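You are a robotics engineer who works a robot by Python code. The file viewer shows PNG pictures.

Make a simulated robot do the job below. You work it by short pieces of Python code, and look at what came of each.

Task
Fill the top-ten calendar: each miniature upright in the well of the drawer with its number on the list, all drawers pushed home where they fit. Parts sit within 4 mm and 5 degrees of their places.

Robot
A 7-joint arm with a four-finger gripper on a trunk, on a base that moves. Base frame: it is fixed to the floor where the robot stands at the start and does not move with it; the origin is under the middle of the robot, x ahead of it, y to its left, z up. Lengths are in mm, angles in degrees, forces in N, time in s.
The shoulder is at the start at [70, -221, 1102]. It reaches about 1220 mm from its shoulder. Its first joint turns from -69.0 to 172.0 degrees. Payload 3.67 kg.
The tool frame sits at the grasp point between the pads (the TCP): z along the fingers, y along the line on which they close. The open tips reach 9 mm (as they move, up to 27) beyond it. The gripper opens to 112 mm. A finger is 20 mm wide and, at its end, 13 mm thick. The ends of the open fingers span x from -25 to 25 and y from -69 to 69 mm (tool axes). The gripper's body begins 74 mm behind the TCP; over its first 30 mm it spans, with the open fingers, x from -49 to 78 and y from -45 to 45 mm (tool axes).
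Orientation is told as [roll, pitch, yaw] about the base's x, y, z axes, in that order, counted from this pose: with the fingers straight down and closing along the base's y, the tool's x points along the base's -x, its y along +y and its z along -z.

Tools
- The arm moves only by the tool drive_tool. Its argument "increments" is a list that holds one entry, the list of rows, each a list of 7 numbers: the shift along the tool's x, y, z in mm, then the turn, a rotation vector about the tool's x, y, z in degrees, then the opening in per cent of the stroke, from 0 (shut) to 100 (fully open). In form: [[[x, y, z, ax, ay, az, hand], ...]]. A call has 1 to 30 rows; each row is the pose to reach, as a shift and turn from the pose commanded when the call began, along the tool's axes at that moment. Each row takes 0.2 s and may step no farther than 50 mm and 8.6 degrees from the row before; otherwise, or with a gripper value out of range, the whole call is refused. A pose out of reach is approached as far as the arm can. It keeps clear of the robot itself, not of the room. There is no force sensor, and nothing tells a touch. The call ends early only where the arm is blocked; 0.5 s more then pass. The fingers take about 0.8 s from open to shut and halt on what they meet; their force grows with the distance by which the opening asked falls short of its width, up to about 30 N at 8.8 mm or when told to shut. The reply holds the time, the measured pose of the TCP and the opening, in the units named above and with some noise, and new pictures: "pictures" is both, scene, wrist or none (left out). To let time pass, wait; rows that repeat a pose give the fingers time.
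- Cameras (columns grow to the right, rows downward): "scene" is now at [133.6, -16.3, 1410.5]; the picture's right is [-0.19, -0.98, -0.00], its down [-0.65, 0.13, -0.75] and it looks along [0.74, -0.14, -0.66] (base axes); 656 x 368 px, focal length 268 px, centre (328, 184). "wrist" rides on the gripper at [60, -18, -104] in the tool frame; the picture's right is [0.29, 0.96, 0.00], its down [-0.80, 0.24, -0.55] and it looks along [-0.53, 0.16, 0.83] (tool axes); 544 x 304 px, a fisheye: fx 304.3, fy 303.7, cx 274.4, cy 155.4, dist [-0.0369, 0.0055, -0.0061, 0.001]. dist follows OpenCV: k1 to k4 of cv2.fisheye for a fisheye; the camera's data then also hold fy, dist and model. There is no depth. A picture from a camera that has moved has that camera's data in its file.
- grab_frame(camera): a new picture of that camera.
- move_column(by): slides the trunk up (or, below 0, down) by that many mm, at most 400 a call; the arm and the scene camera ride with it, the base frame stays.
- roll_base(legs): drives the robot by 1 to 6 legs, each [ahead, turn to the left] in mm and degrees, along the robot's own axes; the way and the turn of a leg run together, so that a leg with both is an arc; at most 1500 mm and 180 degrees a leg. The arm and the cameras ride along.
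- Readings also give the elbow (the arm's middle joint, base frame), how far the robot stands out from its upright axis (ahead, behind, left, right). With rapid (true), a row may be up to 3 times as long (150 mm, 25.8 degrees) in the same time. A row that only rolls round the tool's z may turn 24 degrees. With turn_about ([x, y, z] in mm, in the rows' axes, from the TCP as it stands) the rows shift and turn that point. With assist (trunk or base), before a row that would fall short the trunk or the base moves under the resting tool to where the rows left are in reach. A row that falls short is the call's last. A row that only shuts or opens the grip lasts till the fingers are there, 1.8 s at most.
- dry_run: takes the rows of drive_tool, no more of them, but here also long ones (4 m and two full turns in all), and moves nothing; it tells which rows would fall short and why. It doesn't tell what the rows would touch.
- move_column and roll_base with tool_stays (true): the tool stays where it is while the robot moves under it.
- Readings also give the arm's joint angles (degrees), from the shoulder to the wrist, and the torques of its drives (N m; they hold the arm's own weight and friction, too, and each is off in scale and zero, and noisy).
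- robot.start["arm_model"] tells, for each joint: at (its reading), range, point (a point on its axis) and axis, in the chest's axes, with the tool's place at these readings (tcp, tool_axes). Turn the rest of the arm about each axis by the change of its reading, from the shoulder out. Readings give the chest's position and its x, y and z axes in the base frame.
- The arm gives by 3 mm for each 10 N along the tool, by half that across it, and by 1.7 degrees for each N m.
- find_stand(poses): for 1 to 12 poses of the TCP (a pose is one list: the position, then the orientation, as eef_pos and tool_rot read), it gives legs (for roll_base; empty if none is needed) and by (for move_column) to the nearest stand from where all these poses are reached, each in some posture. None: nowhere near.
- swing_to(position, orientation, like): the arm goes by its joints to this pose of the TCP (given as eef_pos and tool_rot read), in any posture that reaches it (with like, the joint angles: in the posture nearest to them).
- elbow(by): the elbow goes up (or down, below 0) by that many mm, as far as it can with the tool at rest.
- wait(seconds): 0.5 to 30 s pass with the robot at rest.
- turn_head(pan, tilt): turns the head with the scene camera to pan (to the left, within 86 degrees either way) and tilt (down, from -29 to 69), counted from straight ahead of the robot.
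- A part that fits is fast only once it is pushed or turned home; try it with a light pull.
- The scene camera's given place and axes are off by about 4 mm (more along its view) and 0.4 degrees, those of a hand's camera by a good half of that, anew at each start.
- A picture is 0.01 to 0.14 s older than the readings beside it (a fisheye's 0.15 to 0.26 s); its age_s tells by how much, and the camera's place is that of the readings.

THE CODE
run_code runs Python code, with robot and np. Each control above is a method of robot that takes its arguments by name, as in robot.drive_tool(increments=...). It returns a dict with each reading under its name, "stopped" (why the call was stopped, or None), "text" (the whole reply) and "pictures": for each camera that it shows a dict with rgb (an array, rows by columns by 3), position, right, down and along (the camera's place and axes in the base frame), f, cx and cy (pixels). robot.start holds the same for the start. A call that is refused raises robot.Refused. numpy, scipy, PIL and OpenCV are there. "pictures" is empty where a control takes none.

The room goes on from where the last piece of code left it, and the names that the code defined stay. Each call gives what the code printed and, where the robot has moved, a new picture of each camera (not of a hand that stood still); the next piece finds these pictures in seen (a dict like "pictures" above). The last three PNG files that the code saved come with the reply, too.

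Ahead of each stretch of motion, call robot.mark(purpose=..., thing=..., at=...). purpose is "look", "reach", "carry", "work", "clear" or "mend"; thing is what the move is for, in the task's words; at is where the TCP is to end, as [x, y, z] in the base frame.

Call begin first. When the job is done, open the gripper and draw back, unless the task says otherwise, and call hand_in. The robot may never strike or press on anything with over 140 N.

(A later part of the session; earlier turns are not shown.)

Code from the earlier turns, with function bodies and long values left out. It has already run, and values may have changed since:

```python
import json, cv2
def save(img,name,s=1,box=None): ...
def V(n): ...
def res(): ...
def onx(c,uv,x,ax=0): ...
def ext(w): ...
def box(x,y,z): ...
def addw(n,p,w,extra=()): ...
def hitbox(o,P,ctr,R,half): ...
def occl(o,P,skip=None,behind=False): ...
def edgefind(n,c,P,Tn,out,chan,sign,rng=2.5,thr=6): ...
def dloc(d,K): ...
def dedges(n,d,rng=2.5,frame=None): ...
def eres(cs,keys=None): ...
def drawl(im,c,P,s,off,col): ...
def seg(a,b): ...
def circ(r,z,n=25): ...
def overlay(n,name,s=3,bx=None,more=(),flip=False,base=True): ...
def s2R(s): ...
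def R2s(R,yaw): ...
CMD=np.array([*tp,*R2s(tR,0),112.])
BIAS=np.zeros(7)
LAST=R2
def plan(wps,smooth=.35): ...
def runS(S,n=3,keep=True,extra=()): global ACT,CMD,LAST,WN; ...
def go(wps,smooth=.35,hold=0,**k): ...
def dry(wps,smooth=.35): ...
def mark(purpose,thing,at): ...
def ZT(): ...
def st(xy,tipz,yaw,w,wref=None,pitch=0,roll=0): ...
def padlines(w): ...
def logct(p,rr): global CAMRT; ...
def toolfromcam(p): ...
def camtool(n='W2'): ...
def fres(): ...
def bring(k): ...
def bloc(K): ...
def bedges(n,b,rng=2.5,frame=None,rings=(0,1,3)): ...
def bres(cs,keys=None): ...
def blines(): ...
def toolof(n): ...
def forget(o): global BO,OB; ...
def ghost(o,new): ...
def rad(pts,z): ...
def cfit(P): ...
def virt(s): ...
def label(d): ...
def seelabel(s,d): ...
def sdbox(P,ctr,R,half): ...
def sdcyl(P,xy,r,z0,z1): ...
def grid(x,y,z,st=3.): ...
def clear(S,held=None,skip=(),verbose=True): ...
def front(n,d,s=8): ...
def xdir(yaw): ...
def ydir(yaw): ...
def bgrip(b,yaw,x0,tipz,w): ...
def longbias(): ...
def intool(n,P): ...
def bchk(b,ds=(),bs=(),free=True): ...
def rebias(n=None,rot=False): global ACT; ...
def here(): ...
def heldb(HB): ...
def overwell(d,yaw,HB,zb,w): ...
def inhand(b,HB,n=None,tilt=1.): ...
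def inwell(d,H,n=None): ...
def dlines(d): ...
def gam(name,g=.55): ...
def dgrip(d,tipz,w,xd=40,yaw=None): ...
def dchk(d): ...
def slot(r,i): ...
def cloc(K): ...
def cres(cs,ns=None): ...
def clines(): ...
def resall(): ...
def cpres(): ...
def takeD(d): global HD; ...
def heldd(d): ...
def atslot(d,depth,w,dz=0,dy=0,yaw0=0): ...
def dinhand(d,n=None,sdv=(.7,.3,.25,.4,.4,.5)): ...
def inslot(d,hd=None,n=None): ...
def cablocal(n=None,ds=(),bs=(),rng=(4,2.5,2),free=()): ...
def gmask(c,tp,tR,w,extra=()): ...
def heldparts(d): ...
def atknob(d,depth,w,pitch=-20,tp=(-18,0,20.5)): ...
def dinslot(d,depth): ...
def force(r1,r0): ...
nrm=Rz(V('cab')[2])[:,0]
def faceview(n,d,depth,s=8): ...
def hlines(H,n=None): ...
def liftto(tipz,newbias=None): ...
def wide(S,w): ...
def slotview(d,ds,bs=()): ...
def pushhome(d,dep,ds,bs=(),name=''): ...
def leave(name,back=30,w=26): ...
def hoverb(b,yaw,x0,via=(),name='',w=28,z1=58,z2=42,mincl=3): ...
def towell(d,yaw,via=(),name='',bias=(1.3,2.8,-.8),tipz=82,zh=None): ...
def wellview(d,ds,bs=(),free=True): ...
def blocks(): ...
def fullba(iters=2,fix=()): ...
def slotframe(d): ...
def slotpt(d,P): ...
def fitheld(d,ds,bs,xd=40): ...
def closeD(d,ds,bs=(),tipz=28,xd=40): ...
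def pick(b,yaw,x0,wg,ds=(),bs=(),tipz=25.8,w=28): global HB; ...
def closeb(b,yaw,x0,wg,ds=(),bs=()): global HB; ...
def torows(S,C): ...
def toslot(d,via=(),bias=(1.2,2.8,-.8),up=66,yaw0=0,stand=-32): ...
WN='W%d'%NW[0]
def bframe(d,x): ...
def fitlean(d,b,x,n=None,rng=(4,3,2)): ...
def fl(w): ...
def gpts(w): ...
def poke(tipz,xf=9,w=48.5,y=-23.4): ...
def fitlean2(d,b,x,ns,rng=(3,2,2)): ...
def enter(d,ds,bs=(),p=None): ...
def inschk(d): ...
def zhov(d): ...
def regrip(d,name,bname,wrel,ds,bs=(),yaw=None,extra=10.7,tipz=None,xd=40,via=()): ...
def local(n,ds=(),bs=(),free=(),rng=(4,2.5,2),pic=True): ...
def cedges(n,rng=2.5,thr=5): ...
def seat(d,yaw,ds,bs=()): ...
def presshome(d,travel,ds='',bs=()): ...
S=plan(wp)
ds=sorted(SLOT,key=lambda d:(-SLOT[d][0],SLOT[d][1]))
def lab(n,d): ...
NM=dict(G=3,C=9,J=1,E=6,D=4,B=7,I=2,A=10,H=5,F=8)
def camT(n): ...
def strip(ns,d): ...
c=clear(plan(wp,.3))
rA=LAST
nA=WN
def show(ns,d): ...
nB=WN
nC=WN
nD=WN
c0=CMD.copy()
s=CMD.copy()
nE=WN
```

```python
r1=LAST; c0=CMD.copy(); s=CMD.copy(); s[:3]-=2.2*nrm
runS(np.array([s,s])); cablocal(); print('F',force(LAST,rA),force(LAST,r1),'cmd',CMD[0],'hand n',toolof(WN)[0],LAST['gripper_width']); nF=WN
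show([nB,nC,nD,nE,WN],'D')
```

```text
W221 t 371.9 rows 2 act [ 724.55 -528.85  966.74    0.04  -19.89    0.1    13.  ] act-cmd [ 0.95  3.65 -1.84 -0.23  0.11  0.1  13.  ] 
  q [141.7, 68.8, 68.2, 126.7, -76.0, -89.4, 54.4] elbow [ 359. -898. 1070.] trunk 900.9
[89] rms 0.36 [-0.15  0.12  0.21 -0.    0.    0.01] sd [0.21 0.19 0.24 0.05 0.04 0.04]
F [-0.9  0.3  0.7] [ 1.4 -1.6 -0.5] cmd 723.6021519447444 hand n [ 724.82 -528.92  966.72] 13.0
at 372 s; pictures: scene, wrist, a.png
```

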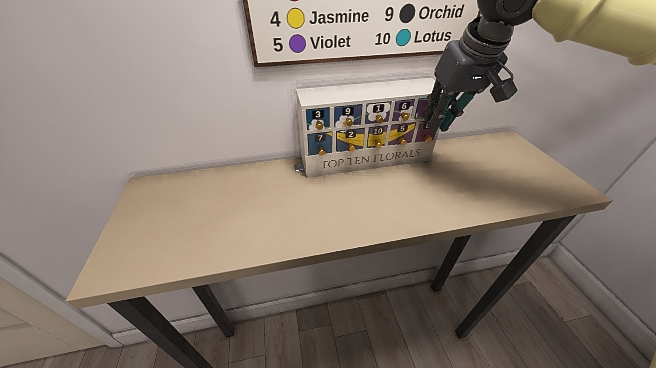

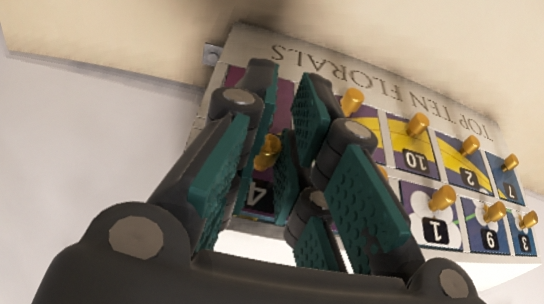

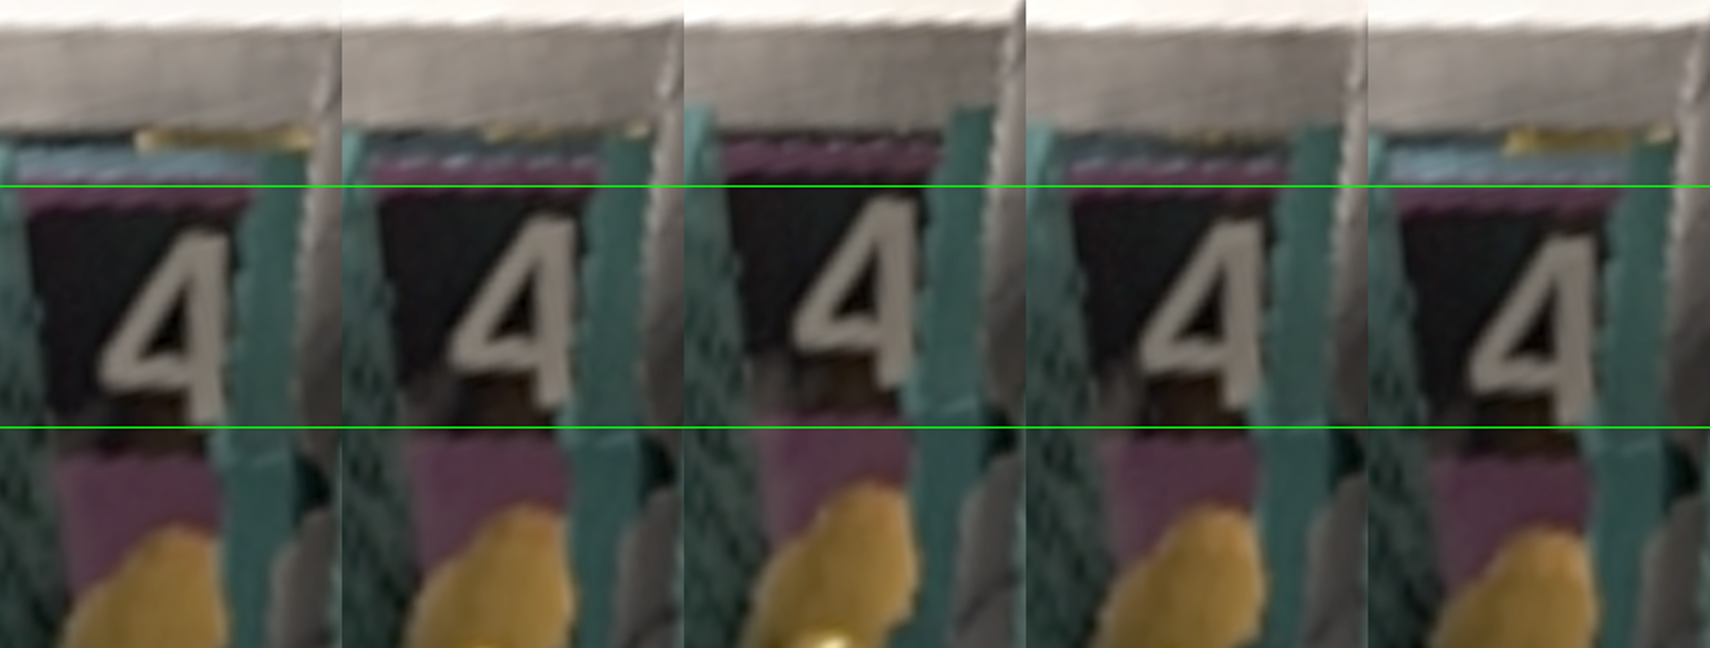

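```python
c0=CMD.copy(); s=CMD.copy(); s[:3]+=(730.2-CMD[0])*nrm
mark('work','drawer 4: push home',s[:3]+BIAS[:3])
runS(np.array([(c0+s)/2,s,s])); cablocal(); print('F',force(LAST,rA),'hand n',toolof(WN)[0]); nG=WN
show([nC,nD,WN],'D')
```

```text
W222 t 372.6 rows 3 act [ 728.21 -529.11  967.63    0.2   -19.69    0.13   13.  ] act-cmd [-1.99  3.33 -0.95 -0.07  0.31  0.13 13.  ] 
  q [141.5, 68.3, 68.0, 125.9, -75.9, -89.3, 53.9] elbow [ 365. -899. 1070.] trunk 900.9
[90] rms 0.38 [-0.04 -0.66  0.61  0.03 -0.03  0.  ] sd [0.21 0.19 0.23 0.05 0.04 0.04]
F [ 3.3 -0.   1.2] hand n [ 728.3  -529.27  966.7 ]
at 373 s; pictures: scene, wrist, a.png
```

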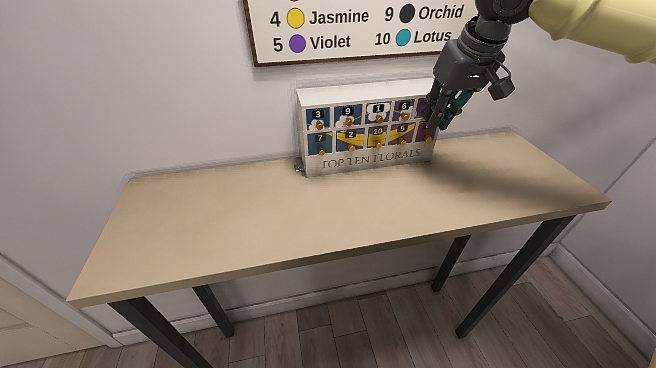

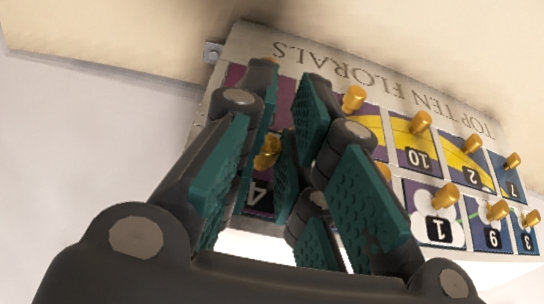

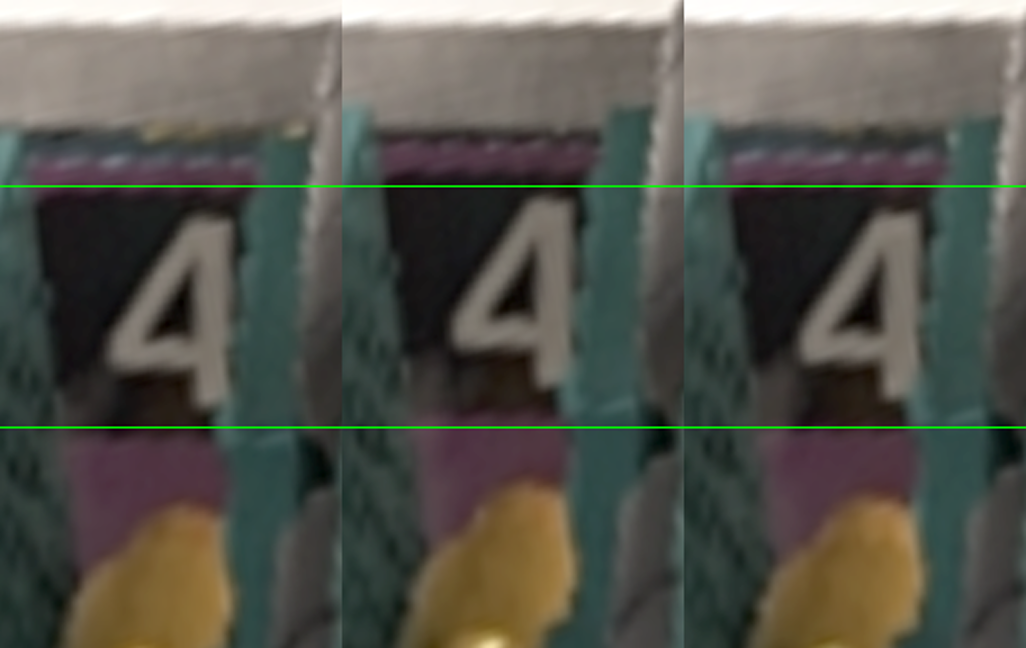

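```python
def poke(d,gap,dz=0):
    "shut fingers' leading tip edge this far in front of the knob's end (drawer flush)"
    s=np.array([0,0,0,V('cab')[2],-20,0,1.]); s[:3]=slotpt(d,[-17.4-gap,0,14+dz])-s2R(s)@np.array([-25,0,ext(1)]); return s
c0=CMD.copy(); s=c0.copy(); s[:3]+=3.2*nrm; o=c0.copy(); o[:3]-=.5*nrm; o2=o.copy(); o2[6]=24
runS(np.array([s,s,o,o2]),n=1)
BIAS[:]=[.6,3.3,-1.4,-.05,0,0,0]
b=here(); b[:3]-=27*nrm; b[2]+=1
wp=[(b,80),(poke('E',9),110),(poke('E',5),30)]
S=plan(wp,.25); c=clear(S[1:]); print(S.round(1)); assert min(v[0] for v in c.values())>3
mark('reach','drawer 6: its knob, to push it flush',poke('E',0)); go(wp,smooth=.25); cablocal()
print('knob end in tool',intool(WN,slotpt('E',[-17.4,0,15])),'tip edge',[-25,0,ext(1)])
overlay(WN,'b.png',3,more=dinslot('E',74)+dinslot('D',74))
for d in 'DEJC': print(NM[d],np.round(lab(WN,d)[:5],1))
```

```text
W223 t 373.7 rows 4 act [ 728.03 -528.87  965.73    0.33  -19.64    0.08   23.6 ] act-cmd [-1.67  3.58 -2.85  0.06  0.36  0.08 -0.4 ] 
  q [141.6, 68.2, 67.9, 126.0, -75.9, -89.3, 54.0] elbow [ 363. -900. 1067.] trunk 901.8
clearance {'cab': (17.0, 0), 'knobE': (4.4, 5), 'knobD': (1.9, 0)}
[[ 724.  -532.5  968.8    0.3  -20.     0.    24. ]
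 [ 710.5 -532.5  969.3    0.3  -20.     0.    24. ]
 [ 702.8 -523.7  969.6    0.3  -20.     0.    20.5]
 [ 702.1 -504.8  969.7    0.3  -20.     0.    13.1]
 [ 701.7 -485.5  969.7    0.3  -20.     0.     5.6]
 [ 703.5 -474.2  969.7    0.4  -20.     0.     1.2]
 [ 705.5 -473.6  969.7    0.4  -20.     0.     1. ]]
Traceback (most recent call last):
  File "code198", line 9, in <module>
    S=plan(wp,.25); c=clear(S[1:]); print(S.round(1)); assert min(v[0] for v in c.values())>3
                                                              ^^^^^^^^^^^^^^^^^^^^^^^^^^^^^^^
AssertionError
at 374 s; pictures: scene, wrist
```

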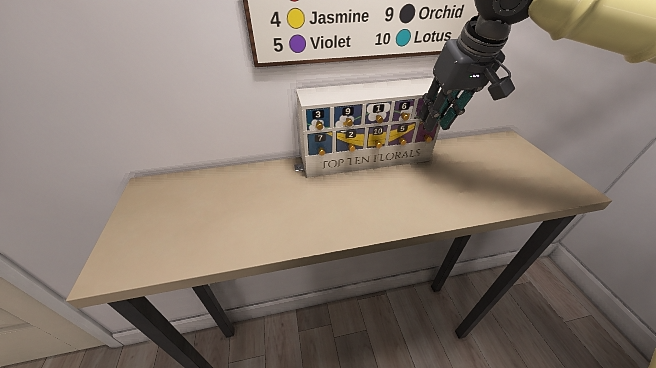

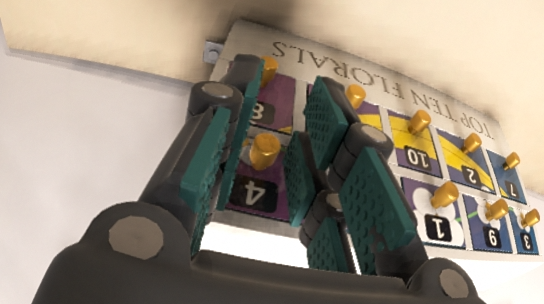

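```python
cablocal(); nH=WN
b=here(); b[:3]-=34*nrm; b[2]+=1
wp=[(b,80),(poke('E',12),110),(poke('E',5),30)]
S=plan(wp,.2); c=clear(S[1:]); assert min(v[0] for v in c.values())>3
mark('reach','drawer 6: its knob, to push it flush',poke('E',0)); go(wp,smooth=.2); cablocal()
print('knob end in tool',intool(WN,slotpt('E',[-17.4,0,15])),'tip edge',[-25,0,ext(1)])
overlay(WN,'b.png',3,more=dinslot('E',74)+dinslot('D',74))
for d in 'DEJC': print(NM[d],np.round(lab(WN,d)[:5],1))
print(np.round(lab(nH,'D')[:5],1),np.round(lab('W216','D')[:5],1))
```

```text
[92] rms 0.38 [-0.34  1.33 -0.62 -0.05  0.    0.03] sd [0.19 0.18 0.24 0.05 0.04 0.04]
clearance {'cab': (21.7, 0), 'knobD': (6.0, 0), 'knobE': (4.4, 5)}
W224 t 375.5 rows 7 act [ 705.91 -469.96  969.52    0.73  -20.09   -0.04    0.  ] act-cmd [ 0.43  3.68 -0.22  0.36 -0.09 -0.04 -1.  ] 
  q [141.5, 63.7, 69.9, 129.8, -74.0, -87.4, 61.6] elbow [ 385. -881. 1098.] trunk 903.5
[52] rms 0.23 [ 0.03 -0.97  0.17  0.05 -0.    0.02] sd [0.21 0.18 0.19 0.05 0.04 0.04]
knob end in tool [-30.54  -0.42  26.14] tip edge [-25, 0, np.float64(24.91502622129181)]
4 [ -1.1  -1.  132.7 183.9   6.8]
6 [-18.2   4.1 118.6 195.8   0.6]
1 [  6.6   0.4 152.1 158.3   0.3]
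9 [-12.6  -2.1 132.5 159.9   0.7]
[ -2.8  -5.1 129.1 177.5   4.2] [  4.6   6.8 144.6 188.    4.3]
at 376 s; pictures: scene, wrist, b.png
```

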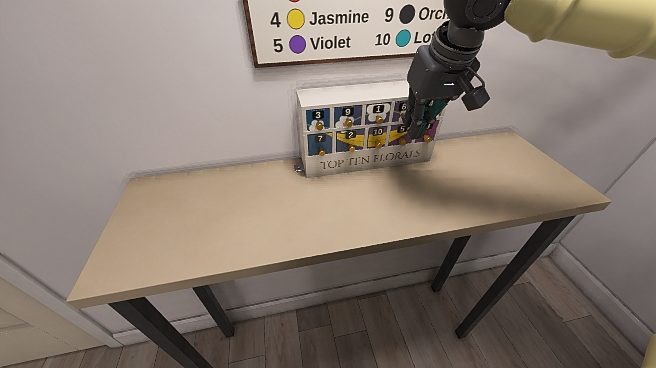

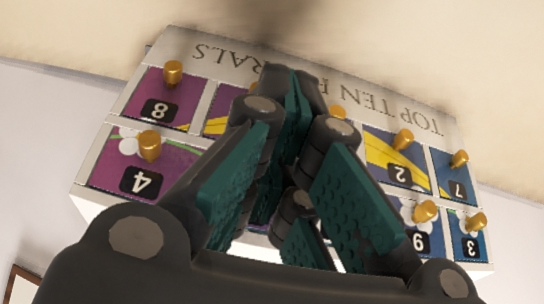

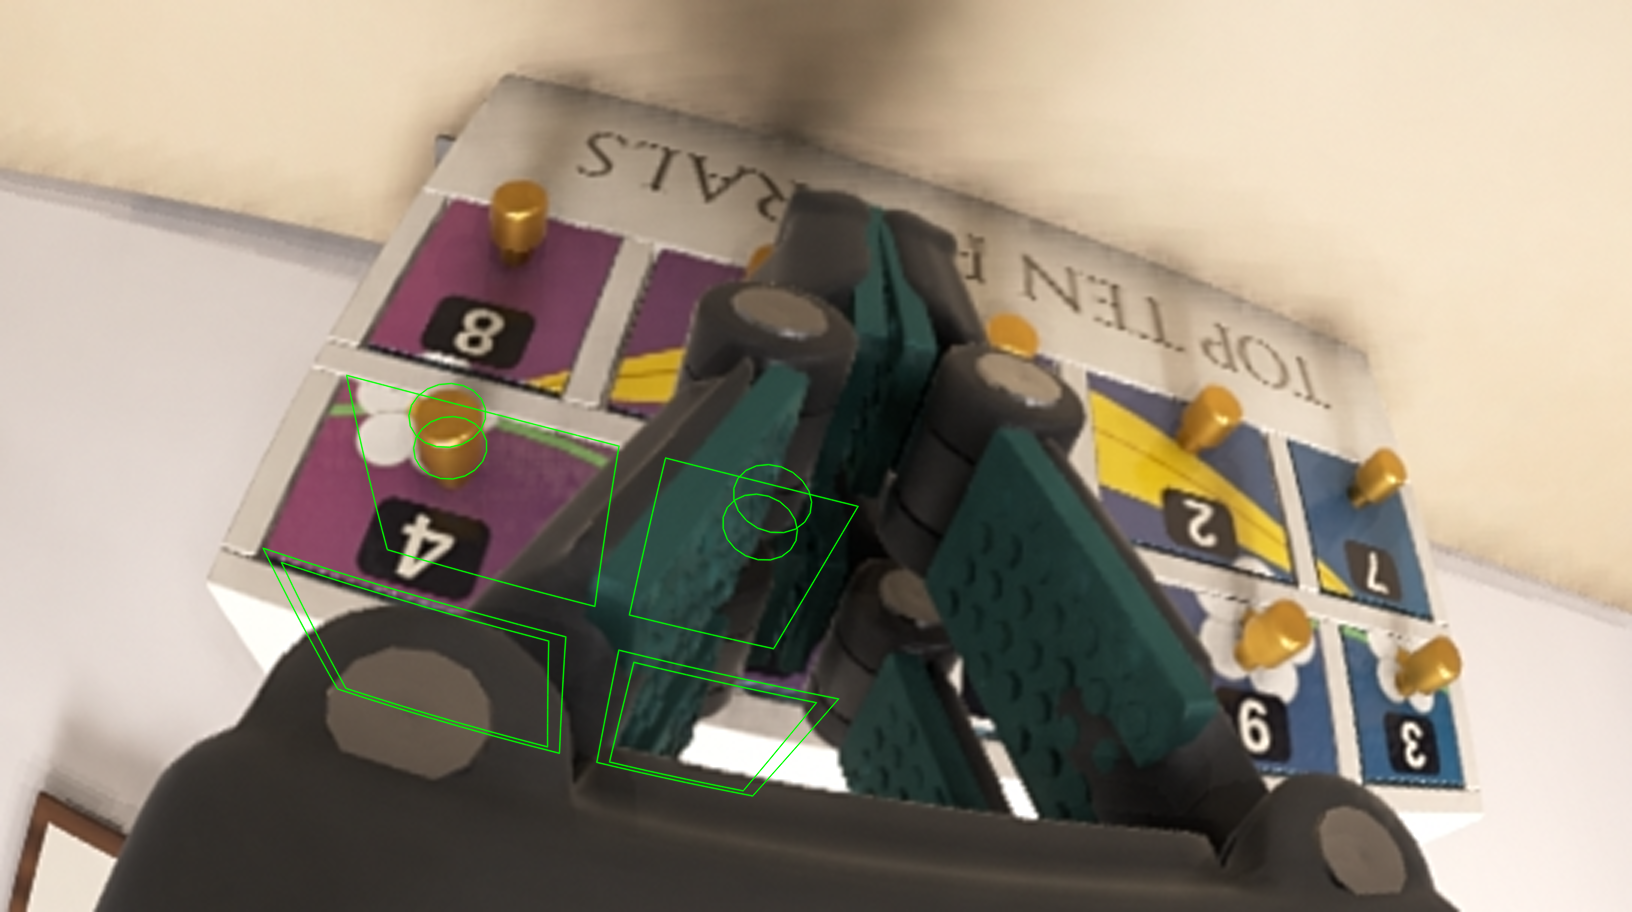

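```python
r0=LAST; c0=CMD.copy(); s=c0.copy(); s[:3]+=9.2*nrm
mark('work','drawer 6: push home',s[:3]+BIAS[:3])
runS(np.vstack([np.linspace(c0,s,4)[1:],s])); cablocal(); print('F',force(LAST,r0),'knob end in tool',intool(WN,slotpt('E',[-17.4,0,15])))
```

```text
W225 t 376.4 rows 4 act [ 710.22 -471.24  968.4     0.79  -19.75    0.02    0.  ] act-cmd [-4.46  2.33 -1.33  0.42  0.25  0.02 -1.  ] 
  q [141.3, 63.3, 69.6, 129.0, -73.9, -87.2, 60.9] elbow [ 388. -877. 1101.] trunk 902.2
[59] rms 0.24 [ 0.38  0.75  0.32 -0.04  0.02  0.  ] sd [0.2  0.17 0.17 0.05 0.04 0.04]
F [11.5 -1.5  1. ] knob end in tool [-25.51  -0.03  24.43]
at 376 s; pictures: scene, wrist
```

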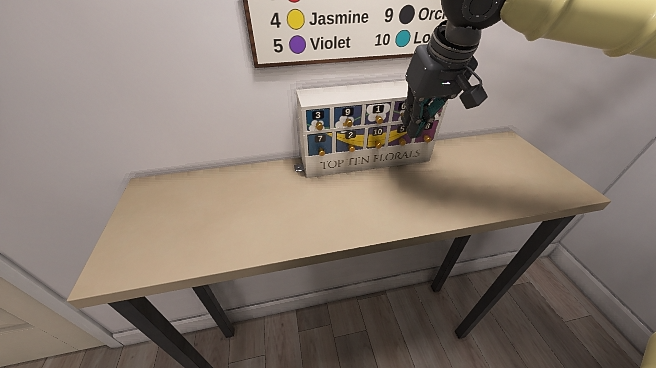

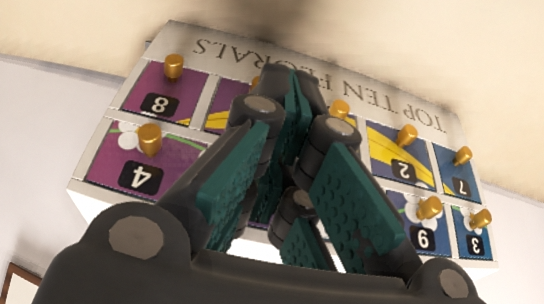

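```python
b=here(); b[:3]-=24*nrm; b[6]=1
end=np.array([605,-490,1005,10,-20,0,111.])
wp=[(b,90),(end,180)]; c=clear(plan(wp)[1:]); assert min(v[0] for v in c.values())>3
mark('clear','calendar',end); go(wp); cablocal()
for d in ds:
    u,t,b_,wd,q,_=lab(WN,d); v=camT(WN)-slotpt(d,[0,0,35])
    print(NM[d],'du %.1f top %.1f bot %.1f wd %.0f q %.1f proud %.2f'%(u,t,b_,wd,q,((t+b_)/2-66)/8/(v[2]/-v[0])))
T=[cv2.resize(faceview(WN,d,74),None,fx=.6,fy=.6,interpolation=cv2.INTER_AREA) for d in ds]
save(np.vstack([np.hstack(T[:5]),np.hstack(T[5:])]),'a.png')
sp=robot.grab_frame(camera='scene')['pictures']['scene']['rgb']
save(cv2.resize(sp[40:200,260:500],None,fx=5,fy=5,interpolation=cv2.INTER_CUBIC),'c.png')
```

```text
clearance {'knobE': (12.4, 0)}
W226 t 378.4 rows 8 act [ 605.1  -490.62 1006.71   10.3   -20.21   -0.06  111.  ] act-cmd [ 0.7   2.68  0.31  0.25 -0.21 -0.06  0.  ] 
  q [149.3, 72.0, 74.7, 136.0, -63.8, -93.5, 53.1] elbow [ 321. -909. 1065.] trunk 901.0
[136] rms 0.54 [-0.06 -0.08  0.98  0.01 -0.02  0.08] sd [0.23 0.23 0.28 0.04 0.04 0.04]
3 du -14.6 top -0.2 bot 140.4 wd 182 q 3.5 proud 1.14
9 du -9.0 top -3.6 bot 134.0 wd 187 q 3.6 proud -0.21
1 du -6.4 top 0.6 bot 133.8 wd 181 q 10.4 proud 0.33
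6 du 3.1 top -2.2 bot 130.1 wd 182 q 5.5 proud -0.58
4 du 2.3 top -1.8 bot 132.1 wd 181 q 5.3 proud -0.24
7 du -2.4 top 4.2 bot 146.6 wd 171 q 0.1 proud 1.68
2 du 5.3 top 0.8 bot 132.3 wd 180 q 2.0 proud 0.10
10 du 7.4 top -6.2 bot 132.2 wd 186 q 1.6 proud -0.54
5 du -0.9 top -3.3 bot 129.8 wd 185 q 3.1 proud -0.50
8 du -2.1 top -5.0 bot 128.2 wd 184 q 4.0 proud -0.78
at 378 s; pictures: scene, wrist, a.png, c.png
```

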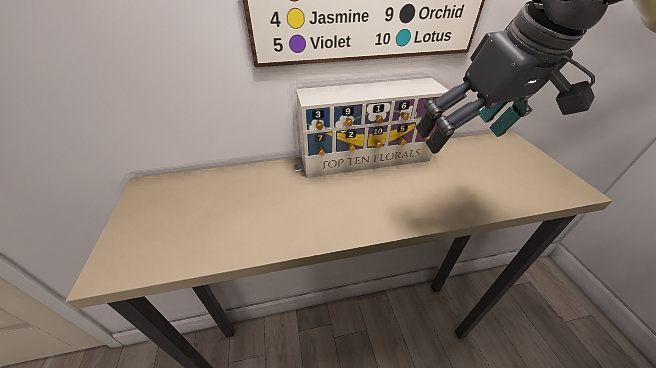

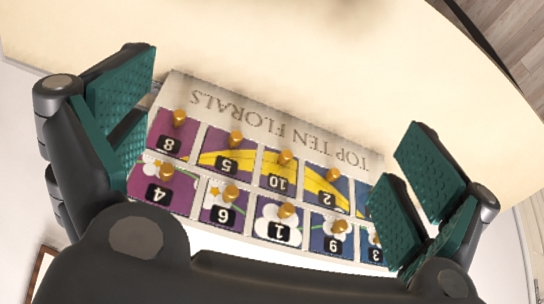

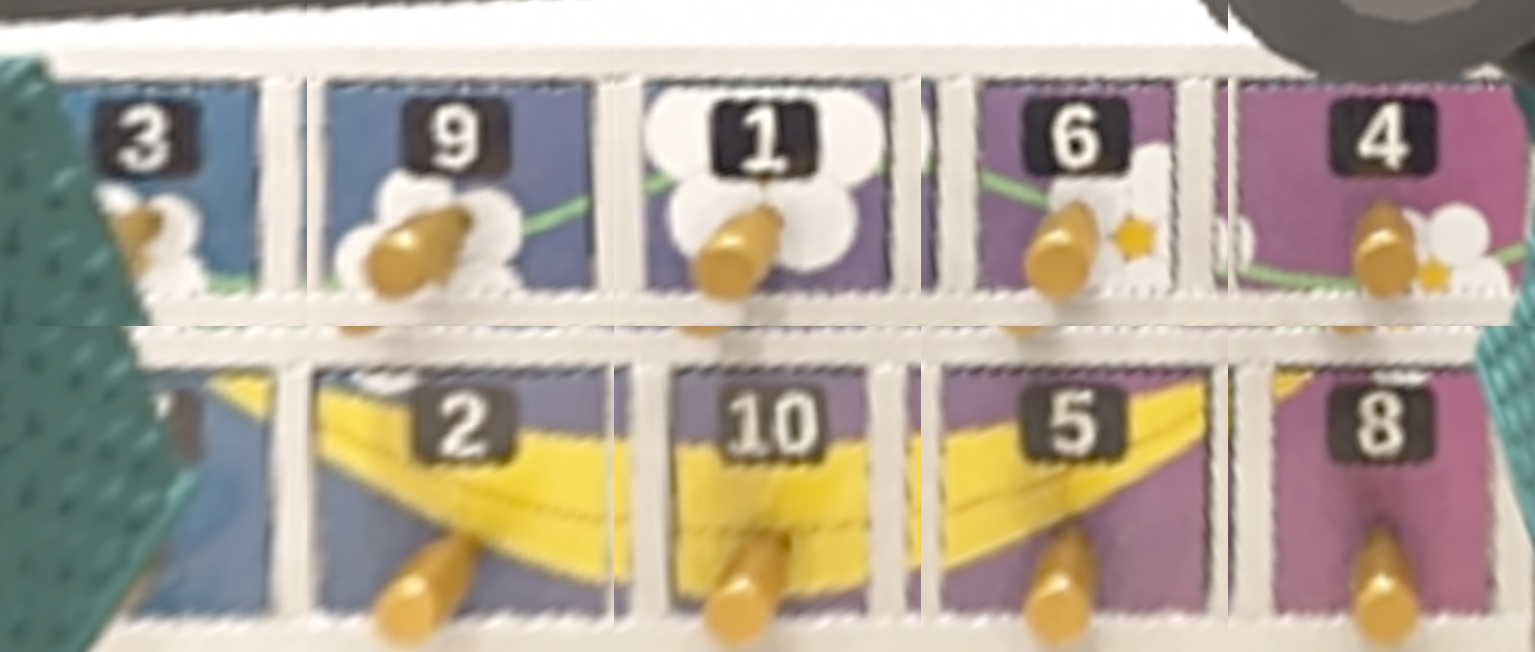

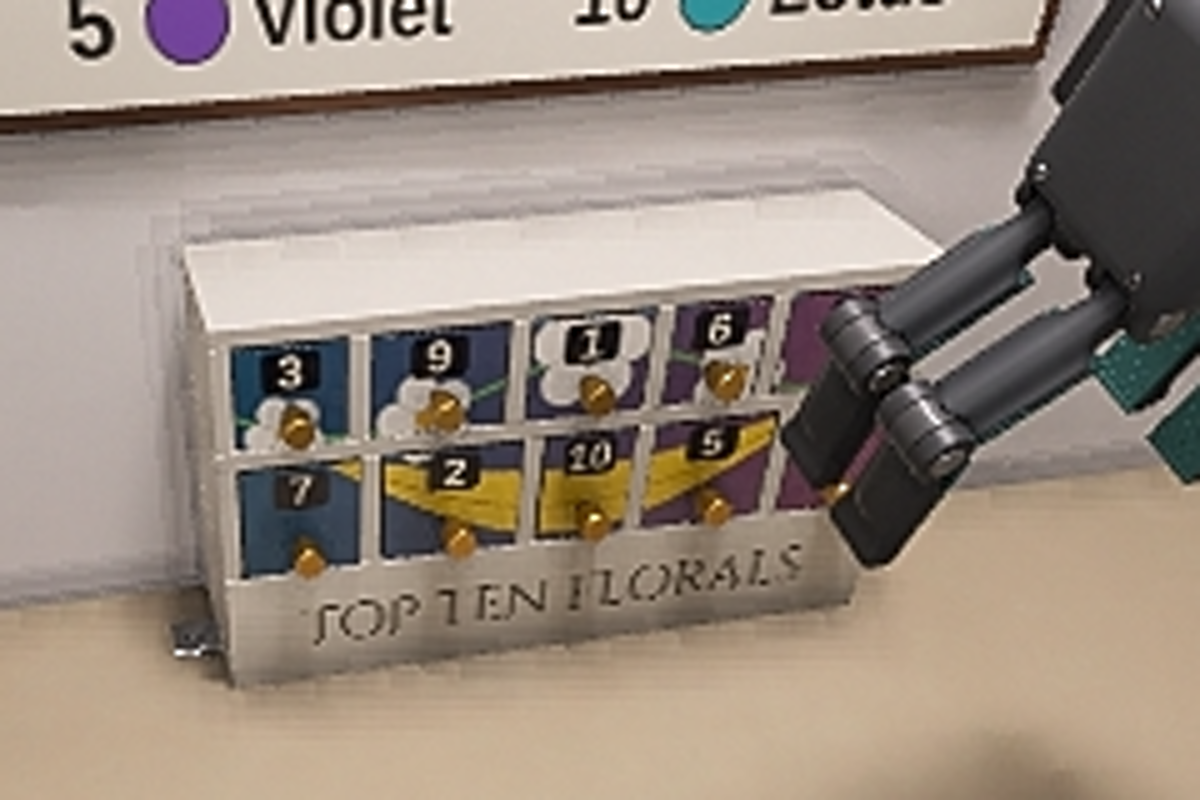

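Request:
hand_in()

```text
Handed in.
```

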